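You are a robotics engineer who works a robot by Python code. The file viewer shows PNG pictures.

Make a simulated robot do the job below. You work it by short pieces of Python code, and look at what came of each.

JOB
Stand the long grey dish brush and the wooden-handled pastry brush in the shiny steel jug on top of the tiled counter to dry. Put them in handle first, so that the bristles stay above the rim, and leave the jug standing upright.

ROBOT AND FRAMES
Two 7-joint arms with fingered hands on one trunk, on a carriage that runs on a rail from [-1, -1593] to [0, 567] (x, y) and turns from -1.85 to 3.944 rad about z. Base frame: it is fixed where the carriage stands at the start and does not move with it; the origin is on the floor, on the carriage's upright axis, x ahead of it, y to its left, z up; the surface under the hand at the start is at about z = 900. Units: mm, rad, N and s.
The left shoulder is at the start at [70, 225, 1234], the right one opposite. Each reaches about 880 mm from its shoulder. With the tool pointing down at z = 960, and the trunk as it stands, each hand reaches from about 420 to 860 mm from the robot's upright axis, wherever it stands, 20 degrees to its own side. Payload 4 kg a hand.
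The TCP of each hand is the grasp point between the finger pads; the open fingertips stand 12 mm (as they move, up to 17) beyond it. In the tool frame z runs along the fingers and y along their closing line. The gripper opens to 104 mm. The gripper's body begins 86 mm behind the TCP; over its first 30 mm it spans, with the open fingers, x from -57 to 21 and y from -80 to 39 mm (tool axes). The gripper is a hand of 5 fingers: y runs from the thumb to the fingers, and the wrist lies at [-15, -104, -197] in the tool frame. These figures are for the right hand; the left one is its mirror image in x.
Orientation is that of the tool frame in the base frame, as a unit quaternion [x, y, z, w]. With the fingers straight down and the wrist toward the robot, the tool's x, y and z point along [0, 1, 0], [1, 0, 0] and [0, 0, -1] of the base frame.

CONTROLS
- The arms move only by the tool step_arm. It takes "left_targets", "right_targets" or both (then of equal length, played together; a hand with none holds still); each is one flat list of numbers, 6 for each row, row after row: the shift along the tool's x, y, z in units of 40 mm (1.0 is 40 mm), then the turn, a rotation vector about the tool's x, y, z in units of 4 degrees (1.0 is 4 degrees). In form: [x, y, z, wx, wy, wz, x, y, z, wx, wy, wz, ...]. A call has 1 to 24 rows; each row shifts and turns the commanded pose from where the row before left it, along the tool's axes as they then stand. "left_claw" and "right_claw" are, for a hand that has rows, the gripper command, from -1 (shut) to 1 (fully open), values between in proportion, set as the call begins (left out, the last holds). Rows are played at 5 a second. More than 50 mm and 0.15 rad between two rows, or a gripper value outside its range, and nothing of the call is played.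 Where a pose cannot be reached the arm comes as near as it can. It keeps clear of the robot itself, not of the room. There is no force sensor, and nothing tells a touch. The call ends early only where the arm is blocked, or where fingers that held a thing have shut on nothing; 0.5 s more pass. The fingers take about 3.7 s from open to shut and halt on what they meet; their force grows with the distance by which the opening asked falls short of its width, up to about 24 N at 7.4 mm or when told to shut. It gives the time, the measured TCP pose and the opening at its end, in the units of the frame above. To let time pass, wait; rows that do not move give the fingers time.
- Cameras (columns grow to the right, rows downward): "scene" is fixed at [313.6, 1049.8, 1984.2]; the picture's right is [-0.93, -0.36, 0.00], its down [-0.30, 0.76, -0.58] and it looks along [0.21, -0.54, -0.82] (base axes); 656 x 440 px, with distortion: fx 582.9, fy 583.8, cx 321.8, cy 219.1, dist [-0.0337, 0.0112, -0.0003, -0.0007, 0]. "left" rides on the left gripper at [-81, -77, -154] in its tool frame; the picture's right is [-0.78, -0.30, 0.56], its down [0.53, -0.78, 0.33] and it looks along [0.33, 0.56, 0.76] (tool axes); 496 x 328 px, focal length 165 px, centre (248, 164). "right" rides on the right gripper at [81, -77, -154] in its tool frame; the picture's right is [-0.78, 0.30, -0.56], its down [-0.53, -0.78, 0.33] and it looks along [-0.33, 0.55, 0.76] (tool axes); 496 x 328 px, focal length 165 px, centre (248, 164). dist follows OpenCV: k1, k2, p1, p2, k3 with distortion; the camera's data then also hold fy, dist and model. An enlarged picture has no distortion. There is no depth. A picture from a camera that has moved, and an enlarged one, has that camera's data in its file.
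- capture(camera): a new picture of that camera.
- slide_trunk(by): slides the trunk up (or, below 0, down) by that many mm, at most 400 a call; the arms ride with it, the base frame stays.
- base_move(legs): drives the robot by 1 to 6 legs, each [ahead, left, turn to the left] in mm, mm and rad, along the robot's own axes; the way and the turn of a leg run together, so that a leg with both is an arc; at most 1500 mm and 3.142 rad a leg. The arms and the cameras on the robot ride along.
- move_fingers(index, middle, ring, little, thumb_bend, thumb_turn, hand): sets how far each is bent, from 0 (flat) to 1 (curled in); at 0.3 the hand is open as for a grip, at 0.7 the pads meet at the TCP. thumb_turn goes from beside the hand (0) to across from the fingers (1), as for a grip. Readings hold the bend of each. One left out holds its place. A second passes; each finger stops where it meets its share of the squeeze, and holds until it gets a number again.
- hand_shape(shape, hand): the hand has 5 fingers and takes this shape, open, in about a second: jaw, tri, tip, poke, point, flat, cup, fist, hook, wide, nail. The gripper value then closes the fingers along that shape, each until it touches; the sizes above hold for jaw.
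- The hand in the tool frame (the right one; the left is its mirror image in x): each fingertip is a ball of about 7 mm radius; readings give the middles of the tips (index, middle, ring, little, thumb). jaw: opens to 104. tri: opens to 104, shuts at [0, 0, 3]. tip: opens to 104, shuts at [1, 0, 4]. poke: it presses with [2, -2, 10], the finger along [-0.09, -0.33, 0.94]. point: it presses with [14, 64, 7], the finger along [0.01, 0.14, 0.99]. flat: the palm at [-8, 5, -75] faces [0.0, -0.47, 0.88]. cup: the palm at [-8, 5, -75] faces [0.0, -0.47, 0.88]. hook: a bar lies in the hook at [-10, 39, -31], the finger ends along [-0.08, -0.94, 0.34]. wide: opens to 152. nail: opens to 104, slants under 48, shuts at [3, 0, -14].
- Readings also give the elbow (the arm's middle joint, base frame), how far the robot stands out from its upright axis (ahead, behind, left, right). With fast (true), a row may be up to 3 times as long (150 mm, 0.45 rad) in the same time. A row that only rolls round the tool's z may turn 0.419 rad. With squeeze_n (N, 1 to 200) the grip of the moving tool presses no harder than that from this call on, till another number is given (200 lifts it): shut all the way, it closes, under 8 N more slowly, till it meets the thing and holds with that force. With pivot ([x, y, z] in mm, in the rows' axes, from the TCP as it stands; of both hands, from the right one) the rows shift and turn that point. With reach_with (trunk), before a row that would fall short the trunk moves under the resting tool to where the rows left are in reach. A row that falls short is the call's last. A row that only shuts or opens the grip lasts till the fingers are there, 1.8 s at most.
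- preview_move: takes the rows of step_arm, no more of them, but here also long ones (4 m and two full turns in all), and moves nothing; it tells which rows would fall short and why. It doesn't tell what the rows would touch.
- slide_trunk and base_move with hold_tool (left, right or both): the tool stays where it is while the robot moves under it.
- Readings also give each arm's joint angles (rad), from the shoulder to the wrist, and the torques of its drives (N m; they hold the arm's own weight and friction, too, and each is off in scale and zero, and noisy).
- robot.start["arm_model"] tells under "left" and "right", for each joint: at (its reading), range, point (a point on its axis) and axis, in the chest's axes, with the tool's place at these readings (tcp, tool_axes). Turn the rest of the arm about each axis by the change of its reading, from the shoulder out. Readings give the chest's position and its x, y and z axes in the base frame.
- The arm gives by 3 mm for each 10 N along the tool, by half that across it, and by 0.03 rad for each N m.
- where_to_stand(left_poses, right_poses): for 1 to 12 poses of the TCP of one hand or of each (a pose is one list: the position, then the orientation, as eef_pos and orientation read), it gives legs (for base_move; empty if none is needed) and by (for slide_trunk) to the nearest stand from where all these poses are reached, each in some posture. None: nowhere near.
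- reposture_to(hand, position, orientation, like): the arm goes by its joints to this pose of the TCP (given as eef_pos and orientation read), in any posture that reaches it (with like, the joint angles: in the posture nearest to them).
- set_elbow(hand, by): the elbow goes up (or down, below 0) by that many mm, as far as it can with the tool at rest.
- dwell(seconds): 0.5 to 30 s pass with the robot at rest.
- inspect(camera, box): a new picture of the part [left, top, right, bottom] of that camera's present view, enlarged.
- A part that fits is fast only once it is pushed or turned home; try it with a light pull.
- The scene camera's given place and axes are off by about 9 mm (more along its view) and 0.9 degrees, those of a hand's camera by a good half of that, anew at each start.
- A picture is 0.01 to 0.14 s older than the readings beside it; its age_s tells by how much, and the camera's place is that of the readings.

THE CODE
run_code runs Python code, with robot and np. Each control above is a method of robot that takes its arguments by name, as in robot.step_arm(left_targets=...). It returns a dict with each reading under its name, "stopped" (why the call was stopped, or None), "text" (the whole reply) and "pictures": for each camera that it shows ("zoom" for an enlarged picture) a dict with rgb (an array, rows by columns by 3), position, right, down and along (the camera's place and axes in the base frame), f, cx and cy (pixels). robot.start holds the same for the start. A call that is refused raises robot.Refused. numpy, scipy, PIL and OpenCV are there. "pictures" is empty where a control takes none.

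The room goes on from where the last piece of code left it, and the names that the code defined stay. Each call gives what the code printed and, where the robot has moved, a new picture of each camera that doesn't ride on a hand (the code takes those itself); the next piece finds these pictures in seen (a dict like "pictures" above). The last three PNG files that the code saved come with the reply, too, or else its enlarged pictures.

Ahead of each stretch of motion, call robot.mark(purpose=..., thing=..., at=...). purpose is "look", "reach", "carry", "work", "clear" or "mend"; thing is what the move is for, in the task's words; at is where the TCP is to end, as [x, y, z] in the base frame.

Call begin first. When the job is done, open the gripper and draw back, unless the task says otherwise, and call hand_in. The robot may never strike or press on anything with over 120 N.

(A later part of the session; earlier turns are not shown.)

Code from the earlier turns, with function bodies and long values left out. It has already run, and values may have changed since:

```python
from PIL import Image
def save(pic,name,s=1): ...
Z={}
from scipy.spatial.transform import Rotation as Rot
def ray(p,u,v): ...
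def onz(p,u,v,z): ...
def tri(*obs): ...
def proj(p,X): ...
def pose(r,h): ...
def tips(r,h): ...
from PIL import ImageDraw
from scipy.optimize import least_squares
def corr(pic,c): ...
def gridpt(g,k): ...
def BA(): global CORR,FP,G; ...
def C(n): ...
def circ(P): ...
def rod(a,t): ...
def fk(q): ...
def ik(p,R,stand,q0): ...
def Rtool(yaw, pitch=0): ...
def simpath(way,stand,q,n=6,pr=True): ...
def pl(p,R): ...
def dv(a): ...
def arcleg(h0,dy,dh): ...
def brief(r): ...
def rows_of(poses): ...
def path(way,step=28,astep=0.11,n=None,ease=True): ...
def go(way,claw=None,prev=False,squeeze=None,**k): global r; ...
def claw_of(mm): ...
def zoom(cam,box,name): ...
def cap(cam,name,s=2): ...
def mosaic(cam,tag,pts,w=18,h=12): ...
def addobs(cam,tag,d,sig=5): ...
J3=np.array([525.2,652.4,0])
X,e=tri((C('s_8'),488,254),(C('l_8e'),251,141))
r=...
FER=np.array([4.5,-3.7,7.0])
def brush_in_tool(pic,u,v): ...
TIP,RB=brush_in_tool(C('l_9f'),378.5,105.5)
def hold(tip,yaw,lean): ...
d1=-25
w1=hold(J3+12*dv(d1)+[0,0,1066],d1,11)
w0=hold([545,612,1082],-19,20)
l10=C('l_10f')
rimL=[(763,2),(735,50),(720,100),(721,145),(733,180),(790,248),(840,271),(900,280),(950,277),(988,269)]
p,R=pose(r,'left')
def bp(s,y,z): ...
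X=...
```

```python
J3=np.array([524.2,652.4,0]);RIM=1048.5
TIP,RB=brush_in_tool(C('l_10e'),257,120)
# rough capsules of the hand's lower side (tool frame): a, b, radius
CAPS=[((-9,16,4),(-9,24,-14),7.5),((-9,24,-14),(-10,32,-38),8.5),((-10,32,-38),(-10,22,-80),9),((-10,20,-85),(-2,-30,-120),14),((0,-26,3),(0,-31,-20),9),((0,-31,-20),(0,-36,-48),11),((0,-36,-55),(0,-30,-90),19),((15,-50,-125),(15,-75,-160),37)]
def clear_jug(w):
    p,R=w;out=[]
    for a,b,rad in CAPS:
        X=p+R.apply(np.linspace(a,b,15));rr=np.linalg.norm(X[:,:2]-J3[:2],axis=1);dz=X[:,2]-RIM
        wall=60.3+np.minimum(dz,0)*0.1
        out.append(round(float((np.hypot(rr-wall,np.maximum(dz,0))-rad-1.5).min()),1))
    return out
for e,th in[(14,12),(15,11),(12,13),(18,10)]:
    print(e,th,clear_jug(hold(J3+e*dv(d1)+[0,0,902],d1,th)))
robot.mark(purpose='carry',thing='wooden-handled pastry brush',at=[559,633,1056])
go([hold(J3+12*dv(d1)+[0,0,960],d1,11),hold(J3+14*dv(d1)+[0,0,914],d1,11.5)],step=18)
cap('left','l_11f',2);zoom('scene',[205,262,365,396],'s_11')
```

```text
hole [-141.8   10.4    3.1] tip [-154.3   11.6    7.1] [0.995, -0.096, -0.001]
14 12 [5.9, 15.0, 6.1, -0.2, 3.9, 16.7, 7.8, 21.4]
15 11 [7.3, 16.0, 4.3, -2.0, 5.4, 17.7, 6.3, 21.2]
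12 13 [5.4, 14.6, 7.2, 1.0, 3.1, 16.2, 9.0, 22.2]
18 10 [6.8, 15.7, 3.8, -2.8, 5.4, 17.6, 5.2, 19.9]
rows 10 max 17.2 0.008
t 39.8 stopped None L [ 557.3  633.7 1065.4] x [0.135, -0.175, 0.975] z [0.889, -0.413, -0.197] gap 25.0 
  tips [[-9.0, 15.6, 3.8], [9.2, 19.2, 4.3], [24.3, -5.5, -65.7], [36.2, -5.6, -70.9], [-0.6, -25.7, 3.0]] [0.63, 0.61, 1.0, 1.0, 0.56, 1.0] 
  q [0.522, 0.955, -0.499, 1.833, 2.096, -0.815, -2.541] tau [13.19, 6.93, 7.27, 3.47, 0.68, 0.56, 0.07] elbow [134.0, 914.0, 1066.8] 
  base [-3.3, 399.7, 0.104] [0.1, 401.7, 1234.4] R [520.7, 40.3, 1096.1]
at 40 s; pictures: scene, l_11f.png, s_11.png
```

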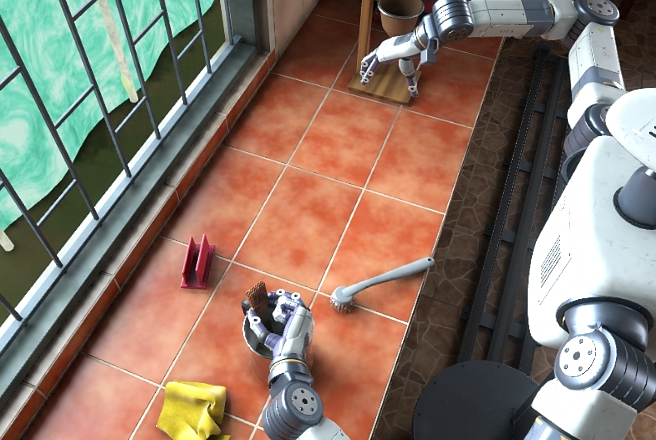

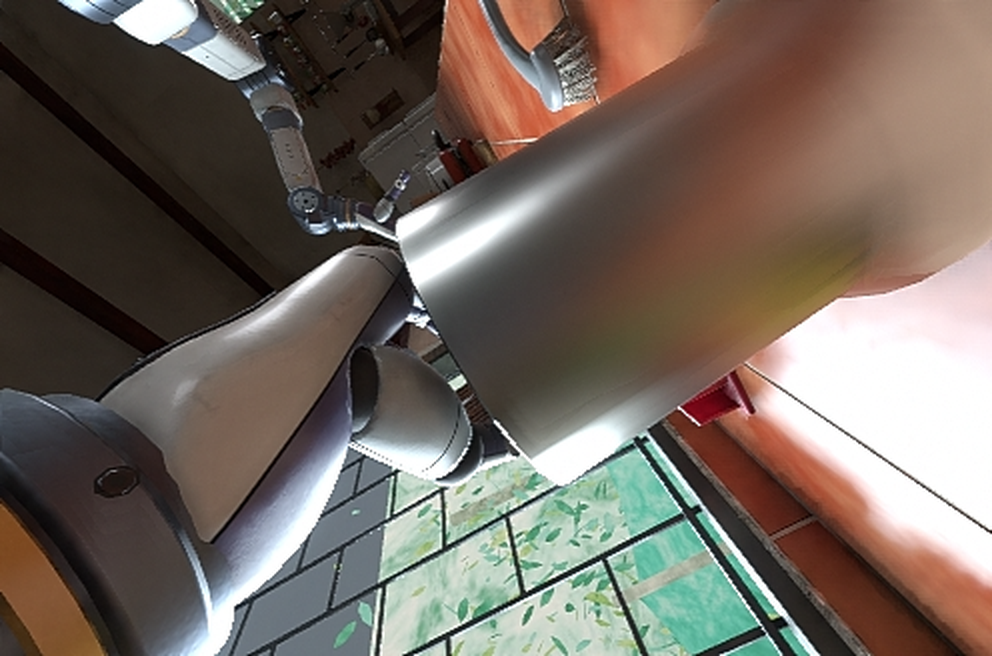

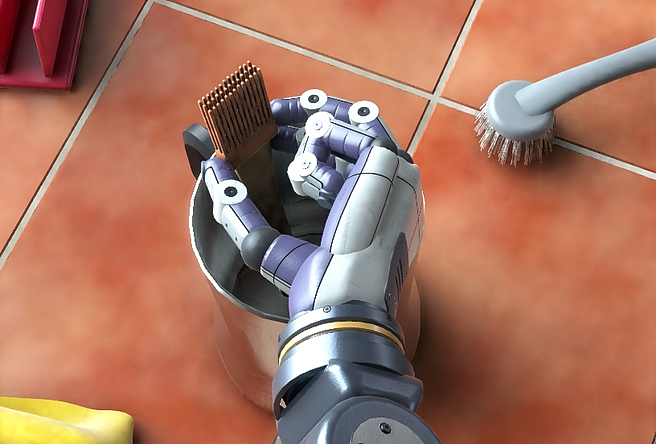

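```python
w=hold(J3+12*dv(d1)+2*dv(d1+90)+[0,0,904.5],d1,13);print(w[0],clear_jug(w))
go([w],n=3)
zoom('scene',[228,272,328,366],'s_12')
robot.mark(purpose='clear',thing='wooden-handled pastry brush',at=[float(v) for v in w[0]])
r=robot.step_arm(left_targets=[0]*6,left_claw=claw_of(43));brief(r)
zoom('scene',[228,272,328,366],'s_13');zoom('left',[160,100,300,250],'l_13')
```

```text
[ 559.9  634.4 1056.8] [6.4, 16.3, 9.7, 3.5, 3.9, 16.1, 11.1, 24.9]
rows 3 max 4.5 0.015
t 40.7 stopped None L [ 559.5  636.2 1058. ] x [0.164, -0.184, 0.969] z [0.884, -0.41, -0.227] gap 25.0 
  tips [[-9.0, 15.6, 3.8], [9.2, 19.2, 4.3], [24.3, -5.5, -65.7], [36.2, -5.6, -70.9], [-0.6, -25.7, 3.0]] [0.63, 0.61, 1.0, 1.0, 0.56, 1.0] 
  q [0.538, 0.949, -0.517, 1.815, 2.082, -0.829, -2.52] tau [13.12, 7.0, 7.26, 3.49, 0.71, 0.49, 0.09] elbow [137.4, 915.4, 1065.8] 
  base [-3.3, 399.7, 0.104] [0.2, 401.7, 1234.4] R [520.8, 40.3, 1096.1]
t 42.1 stopped None L [ 558.5  636.4 1059.5] x [0.165, -0.186, 0.969] z [0.883, -0.411, -0.229] gap 45.8 
  tips [[-8.0, 32.0, 2.7], [9.1, 29.6, 4.6], [24.9, -6.7, -56.4], [37.3, -8.4, -62.3], [-0.3, -30.2, 3.3]] [0.51, 0.53, 0.96, 0.97, 0.53, 1.0] 
  q [0.538, 0.951, -0.517, 1.815, 2.084, -0.831, -2.52] tau [12.69, 5.8, 6.92, 3.55, 0.83, 0.4, 0.04] elbow [137.4, 915.4, 1065.8] 
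  base [-3.3, 399.7, 0.104] [-0.0, 401.9, 1234.4] R [520.6, 40.4, 1096.2]
at 42 s; pictures: scene, s_12.png, s_13.png, l_13.png
```

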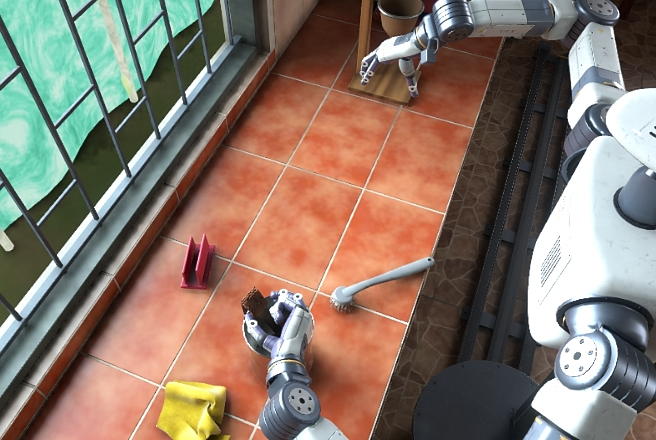

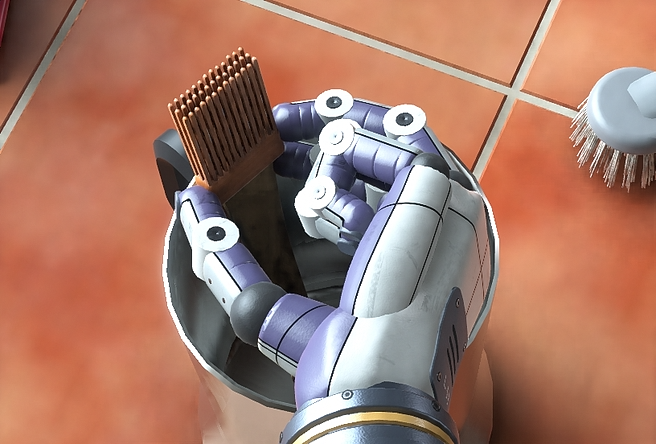

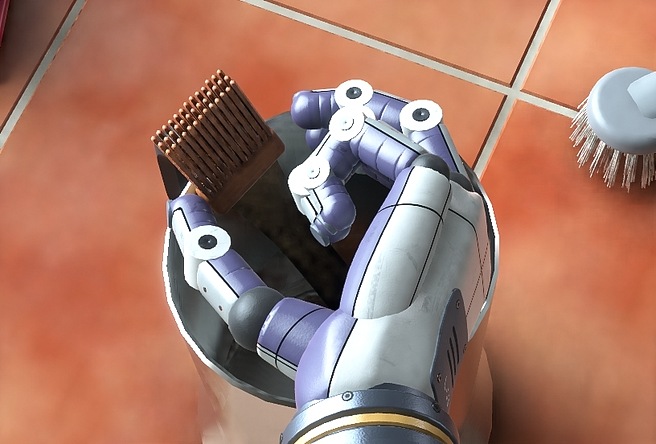

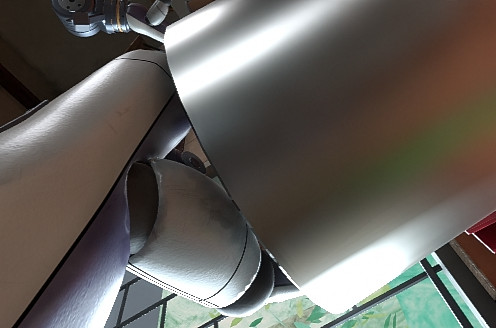

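```python
zoom('scene',[236,282,292,332],'s_14')
im=Image.fromarray(Z['s_14']['rgb']).point(lambda v:int(255*(v/255)**.5)).resize((1312,888),Image.LANCZOS);dr=ImageDraw.Draw(im);c=C('s_14')
for rr,z,col in[(59,RIM,'red'),(55,902,'lime')]:
    for a in np.linspace(0,2*np.pi,90):
        u,v=2*proj(c,[J3[0]+1+rr*np.cos(a),J3[1]+rr*np.sin(a),z]);dr.ellipse([u-1,v-1,u+1,v+1],fill=col)
im.save('s_14b.png')
```

```text
at 42 s; pictures: s_14.png, s_14b.png
```

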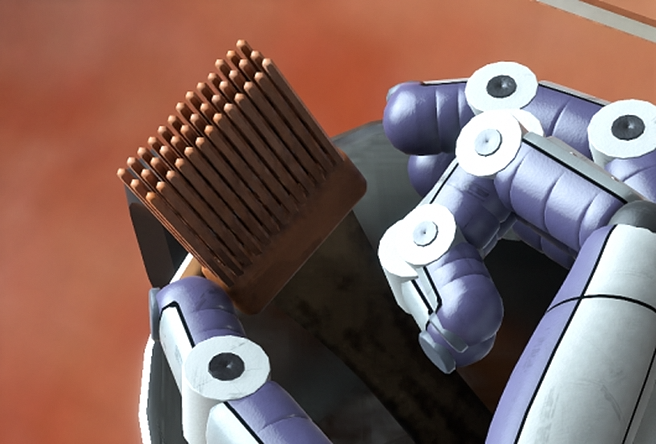

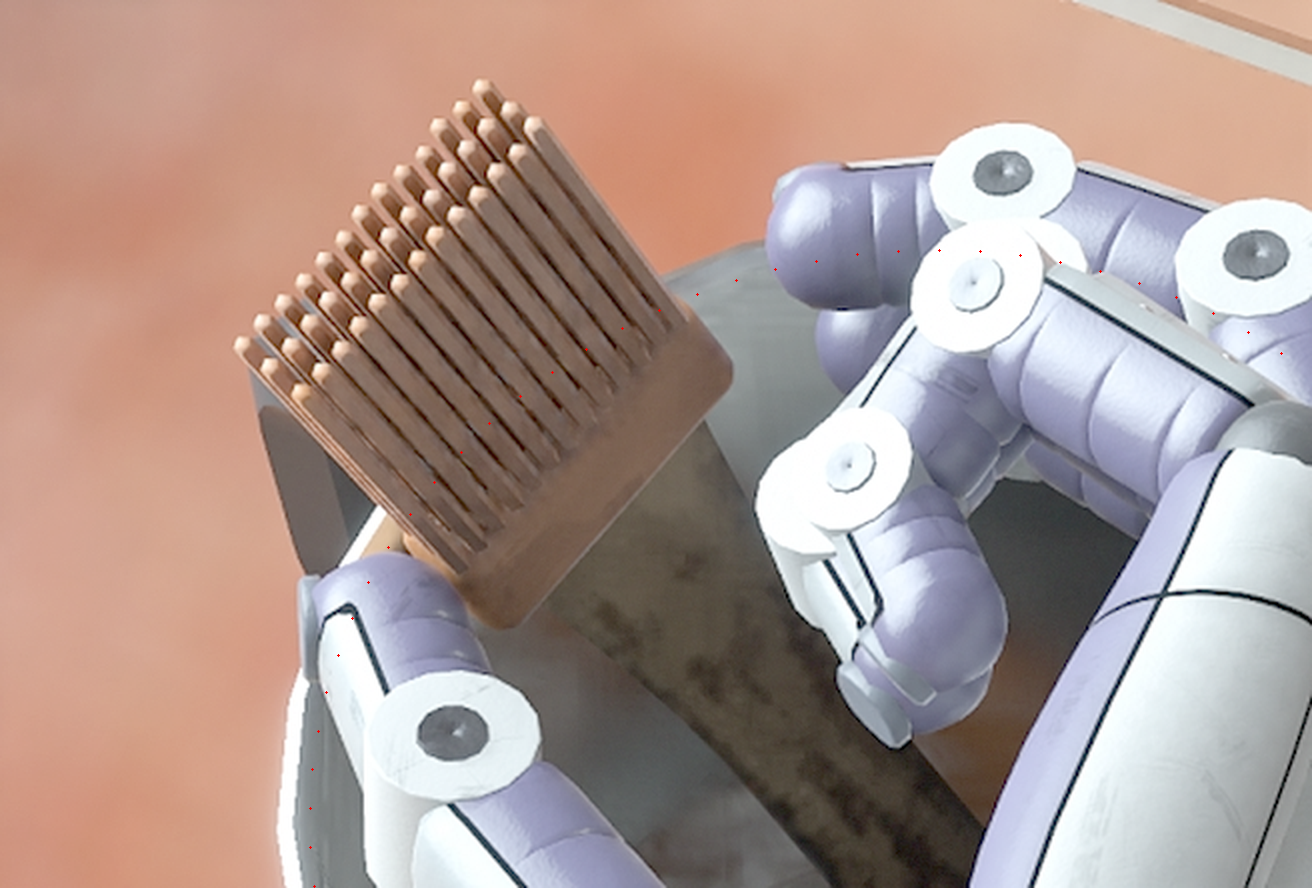

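```python
def fit_pastry(c,pts,line=()):
    M={'ti+':(209,16,-3.3),'ti-':(209,-16,-3.3),'to+':(209,16,3.3),'to-':(209,-16,3.3),'bi+':(167,15,-3.6),'bi-':(167,-15,-3.6)}
    def P(x,m):
        R=Rtool(x[2],90-x[3])*Rot.from_rotvec([np.radians(x[4]),0,0]);return np.array([x[0],x[1],903])+R.apply(m)
    def f(x):
        o=[proj(c,P(x,M[k]))-uv for k,uv in pts.items()]
        a,b=proj(c,P(x,(0,0,-3))),proj(c,P(x,(150,0,-3)));n=np.array([a[1]-b[1],b[0]-a[0]]);n/=np.linalg.norm(n)
        return np.r_[np.ravel(o),[(np.array(l)-a)@n for l in line]]
    o=least_squares(f,[525,652,-25,20,0]);x=o.x
    print('tip rel',x[:2]-[525.2,652.4],'yaw lean roll',x[2:],'res',o.fun)
    for m in[(152,0,6),(167,0,6),(167,0,0),(188,0,0),(209,0,0)]:
        X=P(x,m);print(m,X,'radial',np.linalg.norm(X[:2]-[525.2,652.4]).round(1))
    return x
xp=fit_pastry(c,{k:np.array(v)/2 for k,v in {'ti+':(535,126),'ti-':(303,393),'to+':(484,88),'to-':(244,345),'bi+':(680,324),'bi-':(463,570)}.items()},[(453,427)])
```

```text
tip rel [  3.9 -36.5] yaw lean roll [ 26.7  16.2 -47.5] res [-3.5  2.2 -1.2 -5.3 -0.6  3.9  5.9  0.8 -3.3  3.4  2.7 -4.6  0. ]
(152, 0, 6) [ 572.5  632.7 1047.8] radial 51.2
(167, 0, 6) [ 576.2  634.6 1062.2] radial 54.0
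(167, 0, 0) [ 570.7  636.8 1063.4] radial 48.1
(188, 0, 0) [ 576.   639.4 1083.5] radial 52.4
(209, 0, 0) [ 581.2  642.1 1103.7] radial 57.0
at 42 s; pictures: none, as the robot has not moved
```

```python
c10=C('s_10g');o10={'ti+':(287,51),'ti-':(176,143),'to+':(265,37),'to-':(151,122),'bi+':(325,175),'bi-':(217,255)}
p10=np.array([555.6,633.7,1221.]);xx=np.array([0.161,-0.165,0.973]);zz=np.array([0.884,-0.414,-0.217]);R10=Rot.from_matrix(np.c_[xx,np.cross(zz,xx),zz])
def model(m):
    L,w,t,wb=m;return {'ti+':(L,w,-t),'ti-':(L,-w,-t),'to+':(L,w,t),'to-':(L,-w,t),'bi+':(167,wb,-4),'bi-':(167,-wb,-4)}
def f(x):
    M=model(x[:4]);return np.r_[np.ravel([proj(c10,p10+np.r_[x[5:7],0]+R10.apply(TIP+(RB*Rot.from_rotvec([x[4],0,0])).apply(M[k])))-uv for k,uv in o10.items()])]
o=least_squares(f,[209,16,3.3,15,0,0,0]);print(o.x,np.degrees(o.x[4]),o.fun);MP=model(o.x[:4])
def fit_pastry(c,pts,line=(),x0=(10,-5,35,-18,-25),floor=903):
    def fr(x):
        t=np.array([525.2+x[0],652.4+x[1],floor]);a=np.array([x[2]-x[0],x[3]-x[1],0.]);a[2]=np.sqrt(160**2-a@a);a/=160
        z=dv(x[4]);z=z-a*(z@a);z/=np.linalg.norm(z);return t,np.c_[a,np.cross(z,a),z]
    def P(x,m):t,R=fr(x);return t+R@m
    def f(x):
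        o=[proj(c,P(x,MP[k]))-uv for k,uv in pts.items()]
        a,b=proj(c,P(x,(0,0,-3))),proj(c,P(x,(150,0,-3)));n=np.array([a[1]-b[1],b[0]-a[0]]);n/=np.linalg.norm(n)
        return np.r_[np.ravel(o),[(np.array(l)-a)@n for l in line]]
    o=least_squares(f,x0);x=o.x;t,R=fr(x)
    print('tip rel',x[:2],'collar rel',x[2:4],'face',x[4].round(1),'lean',np.degrees(np.arccos(R[2,0])).round(1),'res',o.fun,'\n bristle base',P(x,(167,0,0)),'tips',P(x,(209,0,0)))
    return t,R
o14={k:np.array(v)/2 for k,v in {'ti+':(535,126),'ti-':(303,393),'to+':(484,88),'to-':(244,345),'bi+':(684,320),'bi-':(460,575)}.items()}
for x0 in[(10,-5,35,-18,-25),(-45,15,40,-18,-25)]:t,Rb=fit_pastry(C('s_14'),o14,[(453,427)],x0)
p,R=pose(r,'left');print('collar in tool',R.inv().apply(t+Rb@[159.5,0,0]-p));print('tips in brush',(tips(r,'left')[[0,1,4]]-t)@Rb)
print([proj(C('s_14'),t_) for t_ in tips(r,'left')[[0,1,4]]])
```

```text
[207.7  16.8   4.3  16.2   0.   -0.7   0.8] 0.9407263395180475 [ 1.1  2.5 -1.8 -2.3 -0.6 -0.6 -0.2  0.9 -0.4 -1.8  1.9  1.3]
tip rel [  0.9 -34.6] collar rel [ 43.9 -16.7] face -19.4 lean 16.9 res [ 1.9  1.2 -0.6 -0.4 -1.8 -1.6 -0.1  1.  -0.6  1.6  1.4 -2.   0.2] 
 bristle base [ 571.   636.5 1062.7] tips [ 582.3  641.2 1102.9]
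tip rel [  0.9 -34.6] collar rel [ 43.9 -16.7] face -19.4 lean 16.9 res [ 1.9  1.2 -0.6 -0.4 -1.8 -1.6 -0.1  1.  -0.6  1.6  1.4 -2.   0.2] 
 bristle base [ 571.   636.5 1062.7] tips [ 582.3  641.2 1102.9]
collar in tool [-1.9 -3.6 10.4]
tips in brush [[142.9  31.5  -9.7]
 [159.8  34.7  -7.4]
 [169.5 -25.1  -5.7]]
[array([453.2, 172.1]), array([427.4, 116.5]), array([201.4, 319.2])]
at 42 s; pictures: none, as the robot has not moved
```

```python
p,R=pose(r,'left');w=(p+5.5*dv(d1)+1.0*dv(d1+90)+[0,0,2],R)
robot.mark(purpose='mend',thing='wooden-handled pastry brush',at=[float(v) for v in w[0]])
r=robot.step_arm(left_targets=rows_of([(p,R),w])+[0]*6*6,left_claw=-1,squeeze_n=8);brief(r)
def look(name,box=[232,276,292,332]):
    zoom('scene',box,name)
    im=Image.fromarray(Z[name]['rgb']).point(lambda v:int(255*(v/255)**.55)).resize((1312,888),Image.LANCZOS);im.save(name+'b.png')
look('s_15')
```

```text
t 43.8 stopped None L [ 564.4  634.  1060.1] x [0.165, -0.184, 0.969] z [0.883, -0.41, -0.229] gap 32.3 
  tips [[-9.3, 24.3, 3.6], [9.0, 22.6, 3.4], [25.4, -6.7, -61.7], [36.2, -6.7, -67.4], [-1.9, -23.8, 3.0]] [0.57, 0.58, 0.99, 1.0, 0.57, 1.0] 
  q [0.557, 0.937, -0.525, 1.801, 2.073, -0.836, -2.51] tau [12.89, 6.4, 7.74, 3.25, 0.8, 0.59, 0.02] elbow [142.9, 913.7, 1066.0] 
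  base [-3.3, 399.7, 0.104] [0.2, 401.7, 1234.4] R [520.7, 40.3, 1096.1]
at 44 s; pictures: scene, s_15.png, s_15b.png
```

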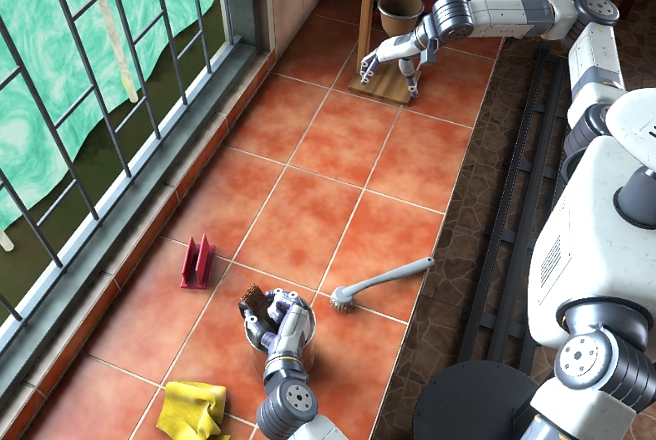

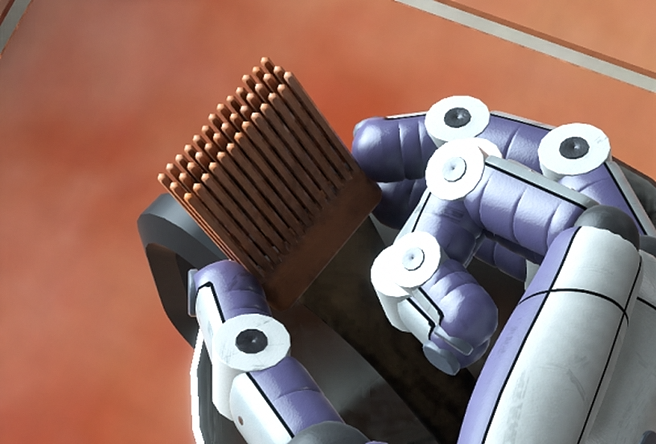

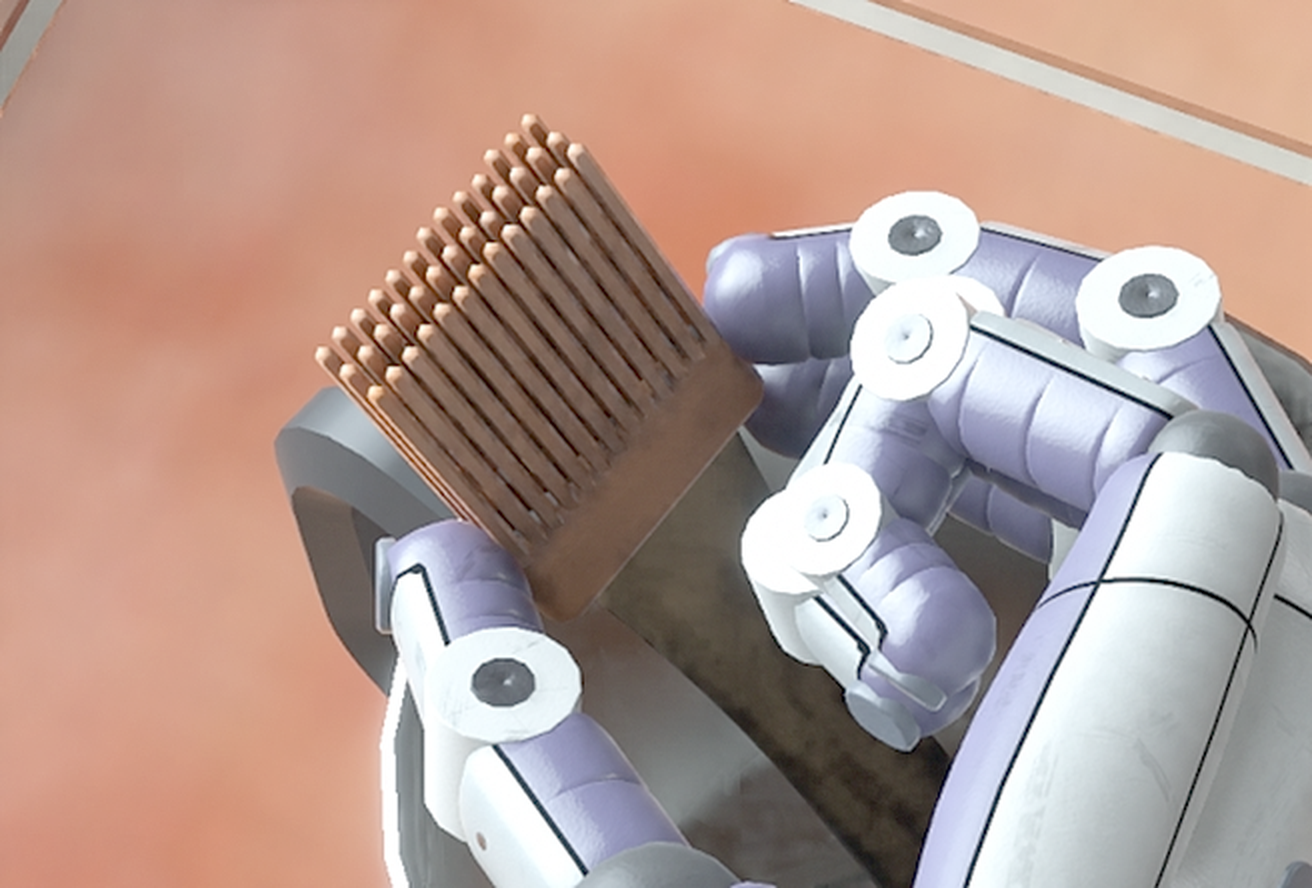

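```python
def H2(d):return {k:np.array(v)/2 for k,v in zip(['ti+','ti-','to+','to-','bi+','bi-'],d)}
t,Rb=fit_pastry(C('s_15'),H2([(577,152),(376,394),(530,122),(324,354),(712,341),(522,565)]),[(895/2,815/2)])
p,R=pose(r,'left');print('collar in tool',R.inv().apply(t+Rb@[159.5,0,0]-p));print('tips in brush',(tips(r,'left')[[0,1,4]]-t)@Rb)
TIP=R.inv().apply(t-p);RB=R.inv()*Rot.from_matrix(Rb);print(TIP,np.degrees(RB.as_rotvec()))
print('now',clear_jug((p,R)))
for d,e,th,tw in[(-25,12,13,0),(-25,10,14,0),(-10,10,14,0),(-10,10,14,-15),(0,10,14,-20)]:
    Rw=Rtool(d,90-th)*Rot.from_rotvec([np.radians(tw),0,0])*RB.inv();w=(J3+[1,0,0]+e*dv(d)+[0,0,902]-Rw.apply(TIP),Rw)
    print(d,e,th,tw,w[0],np.degrees((R.inv()*Rw).as_rotvec()),clear_jug(w))
```

```text
tip rel [ -1.4 -33.9] collar rel [ 45.7 -21.3] face -17.2 lean 17.7 res [ 1.6  1.3  0.1 -1.2 -1.5 -0.9 -0.3  0.8 -0.2  0.3  0.1 -0.1 -0.1] 
 bristle base [ 573.   631.7 1062.1] tips [ 585.3  635.  1102.1]
collar in tool [-3.4  0.3  8. ]
tips in brush [[146.9  20.8  -6.2]
 [164.9  24.4  -6.9]
 [167.9 -23.   -3. ]]
[-156.1   46.6    6.5] [  5.1  -1.3 -16.8]
now [3.3, 14.5, 15.3, 9.1, 4.1, 15.3, 15.3, 26.9]
-25 12 13 0 [ 562.2  635.2 1062.4] [-5.   1.8 11.3] [7.9, 20.9, 13.4, 6.8, 10.5, 19.9, 20.0, 35.4]
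-25 10 14 0 [ 562.9  634.9 1061.9] [-5.2  0.8 11.2] [7.3, 20.4, 14.6, 8.1, 9.7, 19.3, 20.4, 36.1]
-10 10 14 0 [ 566.1  645.2 1061.9] [ 9.1 -1.9  7.8] [7.2, 20.2, 14.6, 8.2, 9.7, 19.4, 20.5, 36.1]
-10 10 14 -15 [ 566.8  647.2 1061.8] [-5.5  1.5  7.7] [10.6, 27.4, 14.3, 7.2, 7.5, 12.8, 12.7, 37.5]
0 10 14 -20 [ 567.2  655.2 1061.8] [-0.7  1.2  5.4] [11.7, 29.4, 12.9, 5.9, 7.1, 11.3, 11.0, 38.5]
at 44 s; pictures: none, as the robot has not moved
```

```python
d1=-20;JS=np.array([525.2,652.4,0])
w1=hold(JS+14*dv(d1)+[0,0,907.5],d1,12.3);w2=hold(JS+14*dv(d1)+[0,0,902.2],d1,12.5)
print(w2[0],clear_jug(w2))
robot.mark(purpose='mend',thing='wooden-handled pastry brush',at=[float(v) for v in w2[0]])
ps=[(p,R)]+path([(p+[0,0,4]-1.0*dv(d1),R),w1],n=5)+path([w1,w2],n=2)[1:]
r=robot.step_arm(left_targets=rows_of(ps));brief(r)
look('s_16')
```

```text
[ 564.1  638.3 1062.9] [7.1, 20.3, 13.7, 6.9, 10.9, 20.0, 20.1, 34.8]
t 45.8 stopped None L [ 564.6  637.6 1061.9] x [0.06, -0.328, 0.943] z [0.884, -0.422, -0.203] gap 32.4 
  tips [[-9.3, 24.3, 3.6], [9.0, 22.6, 3.4], [25.2, -5.5, -65.0], [37.4, -5.9, -71.0], [-1.9, -23.8, 3.0]] [0.57, 0.58, 1.0, 1.0, 0.57, 1.0] 
  q [0.595, 0.951, -0.539, 1.813, 1.99, -0.885, -2.578] tau [12.59, 6.74, 7.91, 2.84, 0.82, 0.58, -0.01] elbow [147.4, 914.9, 1074.3] 
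  base [-3.3, 399.7, 0.104] [0.1, 401.6, 1234.4] R [520.7, 40.2, 1096.1]
at 46 s; pictures: scene, s_16.png, s_16b.png
```

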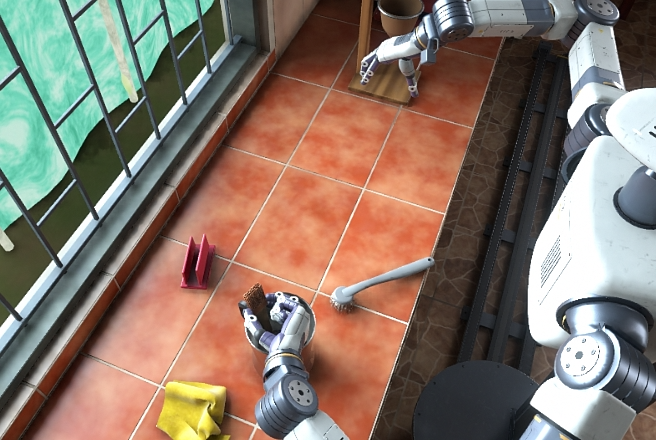

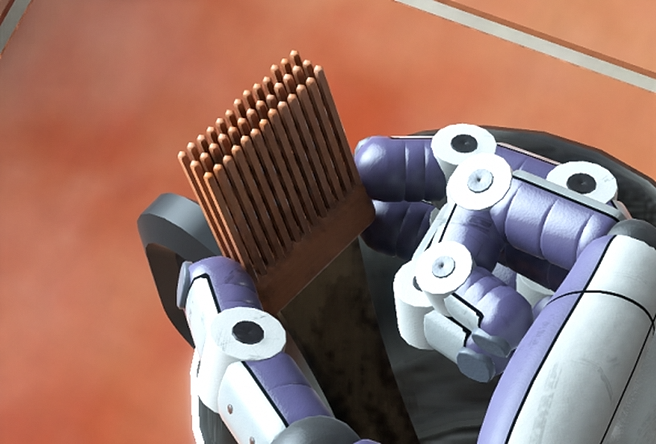

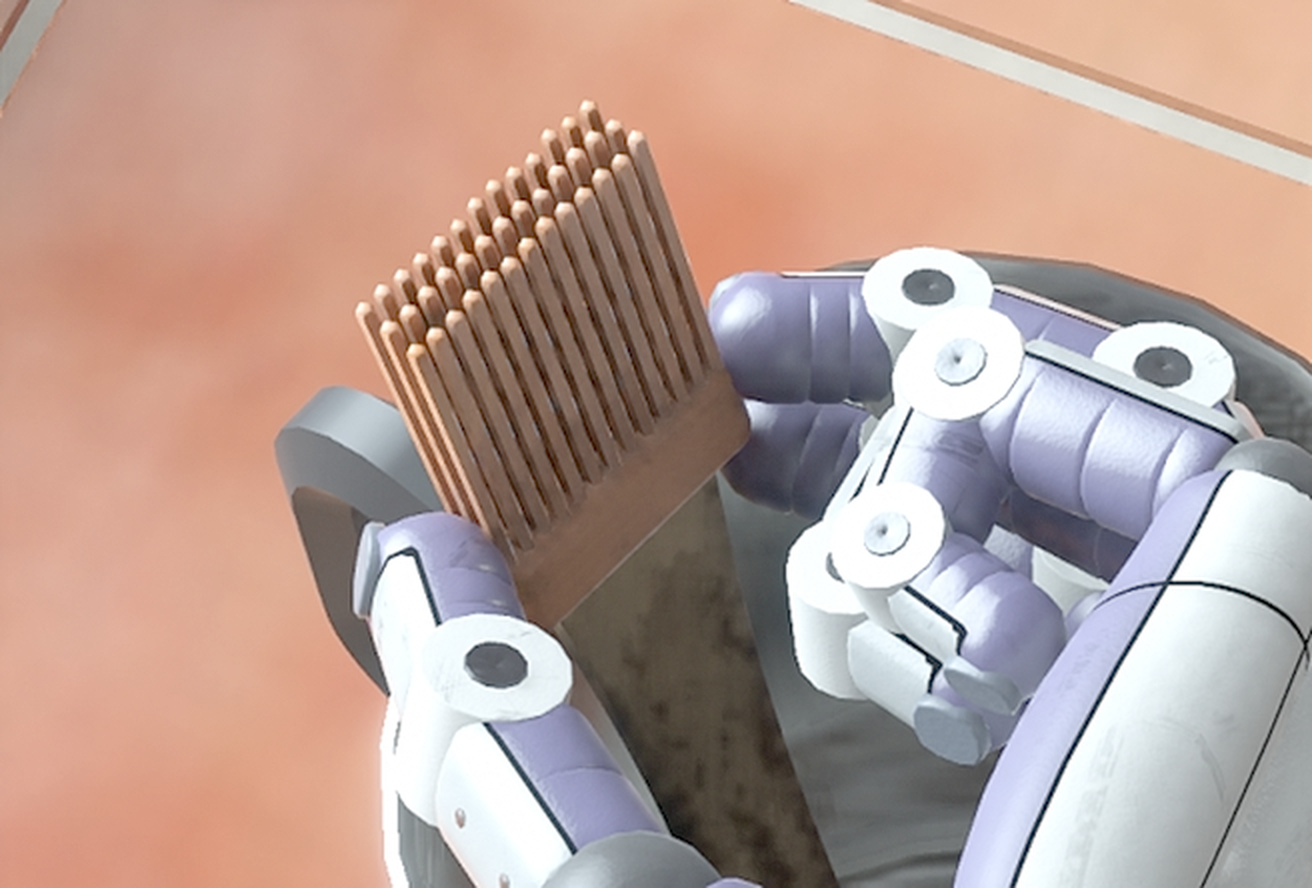

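```python
t,Rb=fit_pastry(C('s_16'),H2([(637,139),(417,352),(588,108),(365,311),(719,371),(520,554)]),[(760/2,880/2)])
p,R=pose(r,'left');print('predicted tip',p+R.apply(TIP)-JS,'bristle tip',p+R.apply(TIP+RB.apply([209,0,0])),2*proj(C('s_16'),p+R.apply(TIP+RB.apply(MP['ti+']))))
if np.linalg.norm((t-JS-14*dv(d1))[:2])<7:
    robot.mark(purpose='clear',thing='wooden-handled pastry brush',at=[float(v) for v in p])
    r=robot.move_fingers(thumb_bend=0.51,hand='left');brief(r)
    look('s_17')
```

```text
tip rel [13.6 -4.9] collar rel [ 45.  -16.8] face -19.5 lean 12.1 res [ 2.3  1.1  1.9 -1.9 -0.5 -1.6  0.7 -0.3 -1.6 -1.8 -4.9  5.2 -2.3] 
 bristle base [ 571.6  635.  1066.3] tips [ 579.8  631.9 1107.3]
predicted tip [ 14.1  -5.7 901.1] bristle tip [ 581.2  631.5 1105.3] [633.8 143.9]
t 47.1 stopped None L [ 564.7  637.9 1062.3] x [0.06, -0.328, 0.943] z [0.884, -0.422, -0.203] gap 40.7 
  tips [[-9.1, 26.5, 4.4], [9.7, 23.1, 4.6], [25.2, -5.5, -65.0], [35.8, -6.3, -69.7], [0.1, -28.7, 3.2]] [0.55, 0.58, 1.0, 1.0, 0.54, 1.0] 
  q [0.595, 0.951, -0.539, 1.813, 1.991, -0.885, -2.578] tau [13.01, 6.26, 7.54, 2.98, 0.75, 0.54, 0.07] elbow [147.4, 914.9, 1074.3] 
  base [-3.3, 399.7, 0.104] [0.1, 401.7, 1234.4] R [520.7, 40.3, 1096.1]
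at 47 s; pictures: scene, s_17.png, s_17b.png
```

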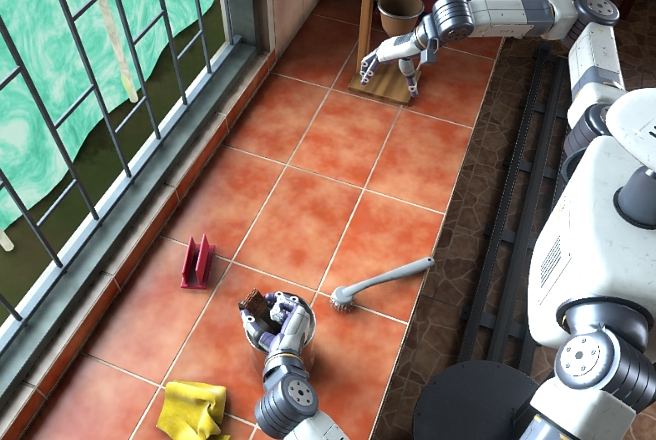

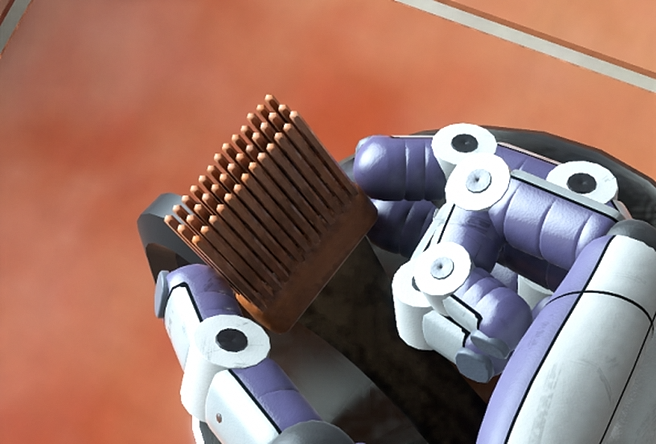

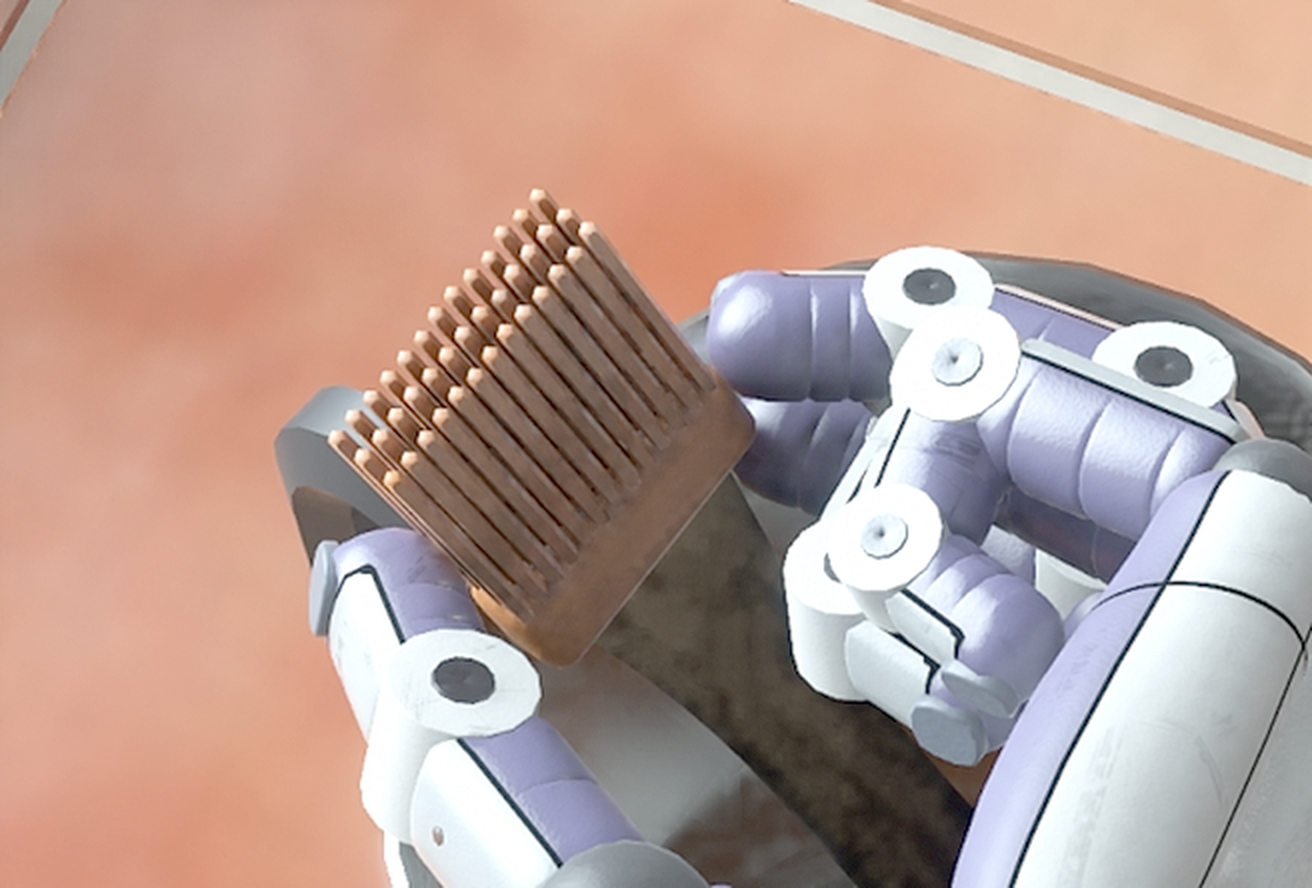

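```python
o17=H2([(588,231),(393,479),(539,197),(338,439),(717,384),(530,606)])
p,R=pose(r,'left')
for fl in(897,900,903,906):
    t,Rb=fit_pastry(C('s_17'),o17,[(905/2,840/2)],floor=fl);print('   tips in brush',((tips(r,'left')[[0,1,4]]-t)@Rb).ravel())
zoom('left',[170,130,290,260],'l_17');zoom('scene',[235,285,325,370],'s_17w')
for n in('l_17','s_17w'):
    im=Image.fromarray(Z[n]['rgb']).point(lambda v:int(255*(v/255)**.5));im.resize((im.width*2,im.height*2),Image.LANCZOS).save(n+'.png')
```

```text
tip rel [ 10.7 -44.2] collar rel [ 45.1 -18.7] face -16.8 lean 15.5 res [ 2.9  0.6  0.7 -1.1 -0.6 -1.8  0.4 -1.2 -3.   0.6 -1.9  4.2 -2. ] 
 bristle base [ 571.8  634.8 1057.9] tips [ 580.8  641.6 1098.4]
   tips in brush [149.   18.9  -7.3 167.   25.3  -6.4 184.1 -24.3  -1.6]
tip rel [ 10.2 -43.1] collar rel [ 44.2 -17.3] face -16.8 lean 15.5 res [ 3.1  0.4  0.6 -0.8 -0.5 -2.1  0.2 -1.1 -2.9  0.4 -2.   4.4 -2. ] 
 bristle base [ 570.9  636.2 1061. ] tips [ 579.8  643.  1101.4]
   tips in brush [146.   19.3  -5.6 164.   25.7  -4.7 181.2 -23.9   0.2]
tip rel [  9.6 -41.9] collar rel [ 43.4 -16. ] face -16.8 lean 15.4 res [ 3.3  0.2  0.5 -0.6 -0.4 -2.4 -0.1 -0.9 -2.7  0.2 -2.1  4.6 -2. ] 
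 bristle base [ 570.   637.6 1064. ] tips [ 578.9  644.4 1104.5]
   tips in brush [143.1  19.6  -4.  161.   26.   -3.  178.2 -23.6   1.9]
tip rel [  9.1 -40.7] collar rel [ 42.5 -14.6] face -16.8 lean 15.4 res [ 3.5  0.   0.4 -0.3 -0.3 -2.7 -0.3 -0.7 -2.5 -0.  -2.2  4.9 -1.9] 
 bristle base [ 569.2  638.9 1067. ] tips [ 577.9  645.7 1107.5]
   tips in brush [140.1  19.9  -2.3 158.1  26.4  -1.3 175.2 -23.2   3.7]
at 47 s; pictures: l_17.png, s_17w.png
```

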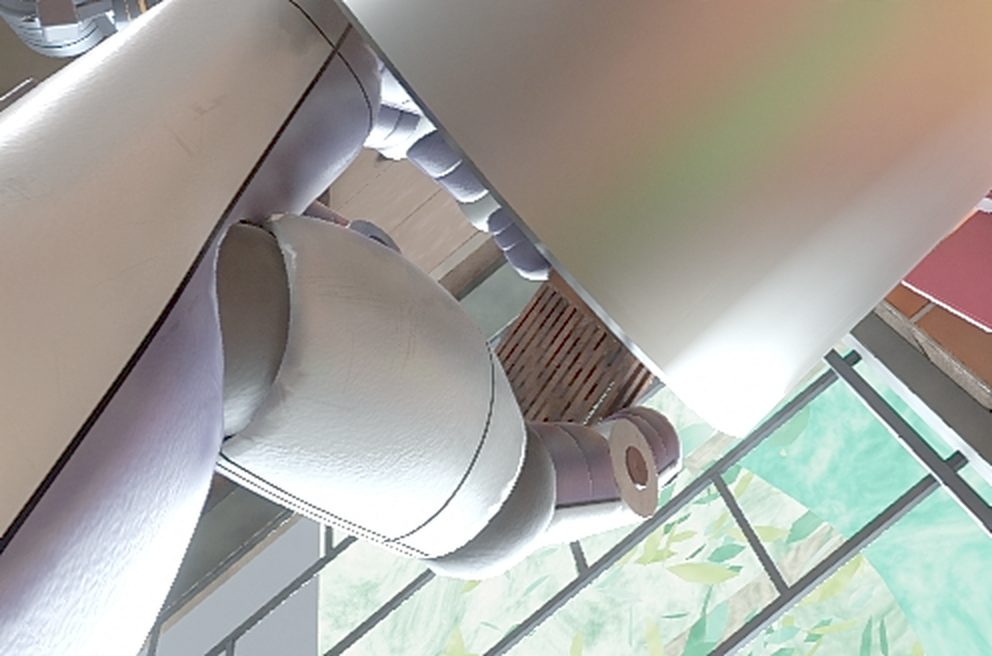

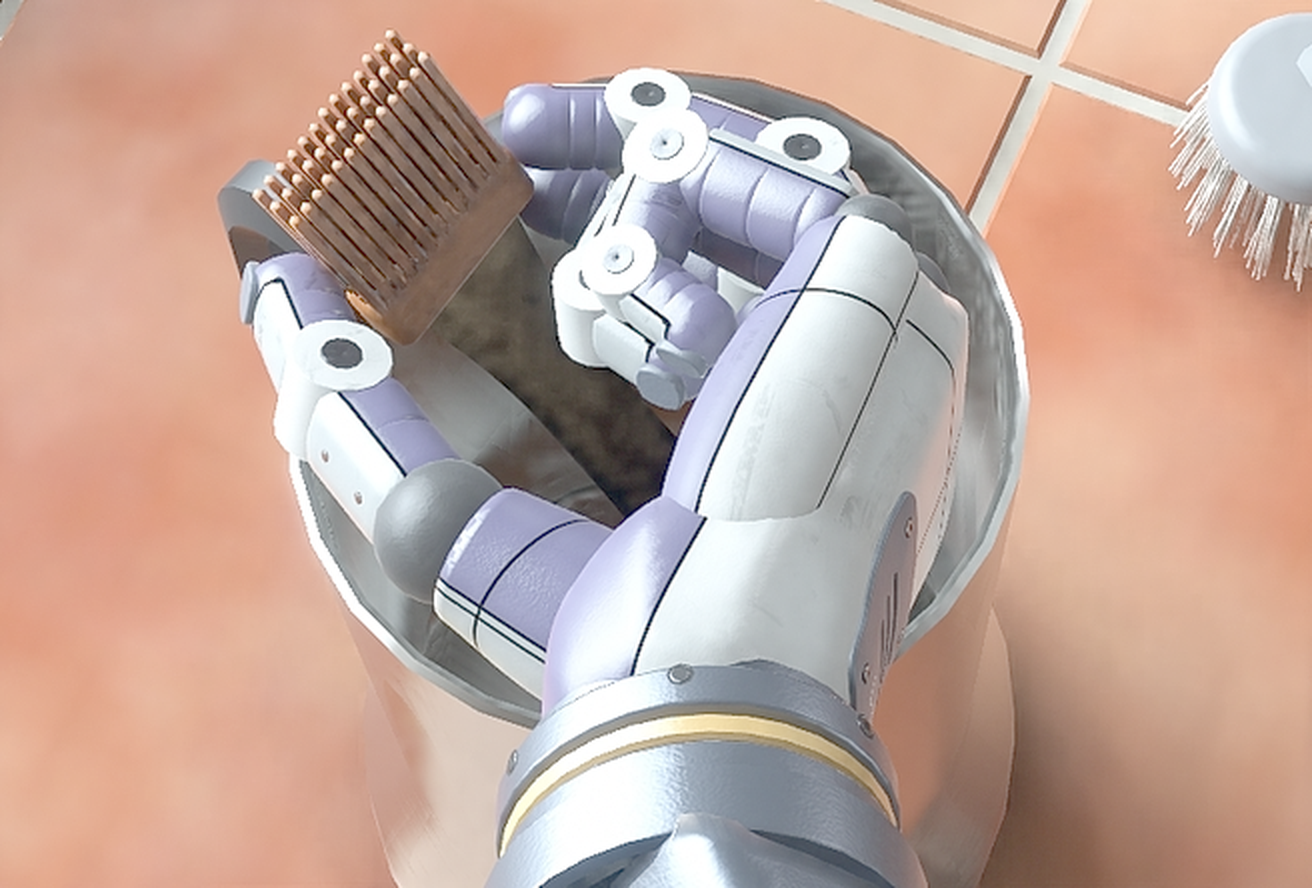

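```python
zoom('left',[225,178,275,222],'l_17z');zoom('scene',[262,315,292,340],'s_17z')
for n in('l_17z','s_17z'):
    im=Image.fromarray(Z[n]['rgb']).point(lambda v:int(255*(v/255)**.45));im.resize((im.width*2,im.height*2),Image.LANCZOS).save(n+'.png')
print(tri((C('l_17'),547/2,281/2),(C('s_17'),717/2,384/2)))
for fl in(897,900,903,906):
    t,Rb=fit_pastry(C('s_17'),o17,[(905/2,840/2)],floor=fl);print(fl,t+Rb@MP['bi+'],2*proj(C('l_17z'),t+Rb@MP['bi+']),2*proj(C('l_17z'),t+Rb@MP['bi-']))
print([2*proj(C('l_17z'),t_) for t_ in tips(r,'left')[[0,1,4]]],[2*proj(C('s_17'),t_) for t_ in tips(r,'left')[[0,1,4]]])
```

```text
(array([ 562. ,  622.1, 1065.2]), [0.1, 0.1])
tip rel [ 10.7 -44.2] collar rel [ 45.1 -18.7] face -16.8 lean 15.5 res [ 2.9  0.6  0.7 -1.1 -0.6 -1.8  0.4 -1.2 -3.   0.6 -1.9  4.2 -2. ] 
 bristle base [ 571.8  634.8 1057.9] tips [ 580.8  641.6 1098.4]
897 [ 563.5  621.  1062. ] [388.4  95.9] [651.7 312.6]
tip rel [ 10.2 -43.1] collar rel [ 44.2 -17.3] face -16.8 lean 15.5 res [ 3.1  0.4  0.6 -0.8 -0.5 -2.1  0.2 -1.1 -2.9  0.4 -2.   4.4 -2. ] 
 bristle base [ 570.9  636.2 1061. ] tips [ 579.8  643.  1101.4]
900 [ 562.6  622.4 1065.1] [356.2 121.9] [617.5 344. ]
tip rel [  9.6 -41.9] collar rel [ 43.4 -16. ] face -16.8 lean 15.4 res [ 3.3  0.2  0.5 -0.6 -0.4 -2.4 -0.1 -0.9 -2.7  0.2 -2.1  4.6 -2. ] 
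 bristle base [ 570.   637.6 1064. ] tips [ 578.9  644.4 1104.5]
903 [ 561.7  623.7 1068.1] [323.4 148.2] [582.8 375.9]
tip rel [  9.1 -40.7] collar rel [ 42.5 -14.6] face -16.8 lean 15.4 res [ 3.5  0.   0.4 -0.3 -0.3 -2.7 -0.3 -0.7 -2.5 -0.  -2.2  4.9 -1.9] 
 bristle base [ 569.2  638.9 1067. ] tips [ 577.9  645.7 1107.5]
906 [ 560.9  625.1 1071.2] [290.1 175. ] [547.3 408.4]
[array([ 473.7, -123.8]), array([306.6,  32.7]), array([604.5, 597.9])] [array([798.9, 443.9]), array([778.2, 331.8]), array([409.1, 602.9])]
at 47 s; pictures: l_17z.png, s_17z.png
```

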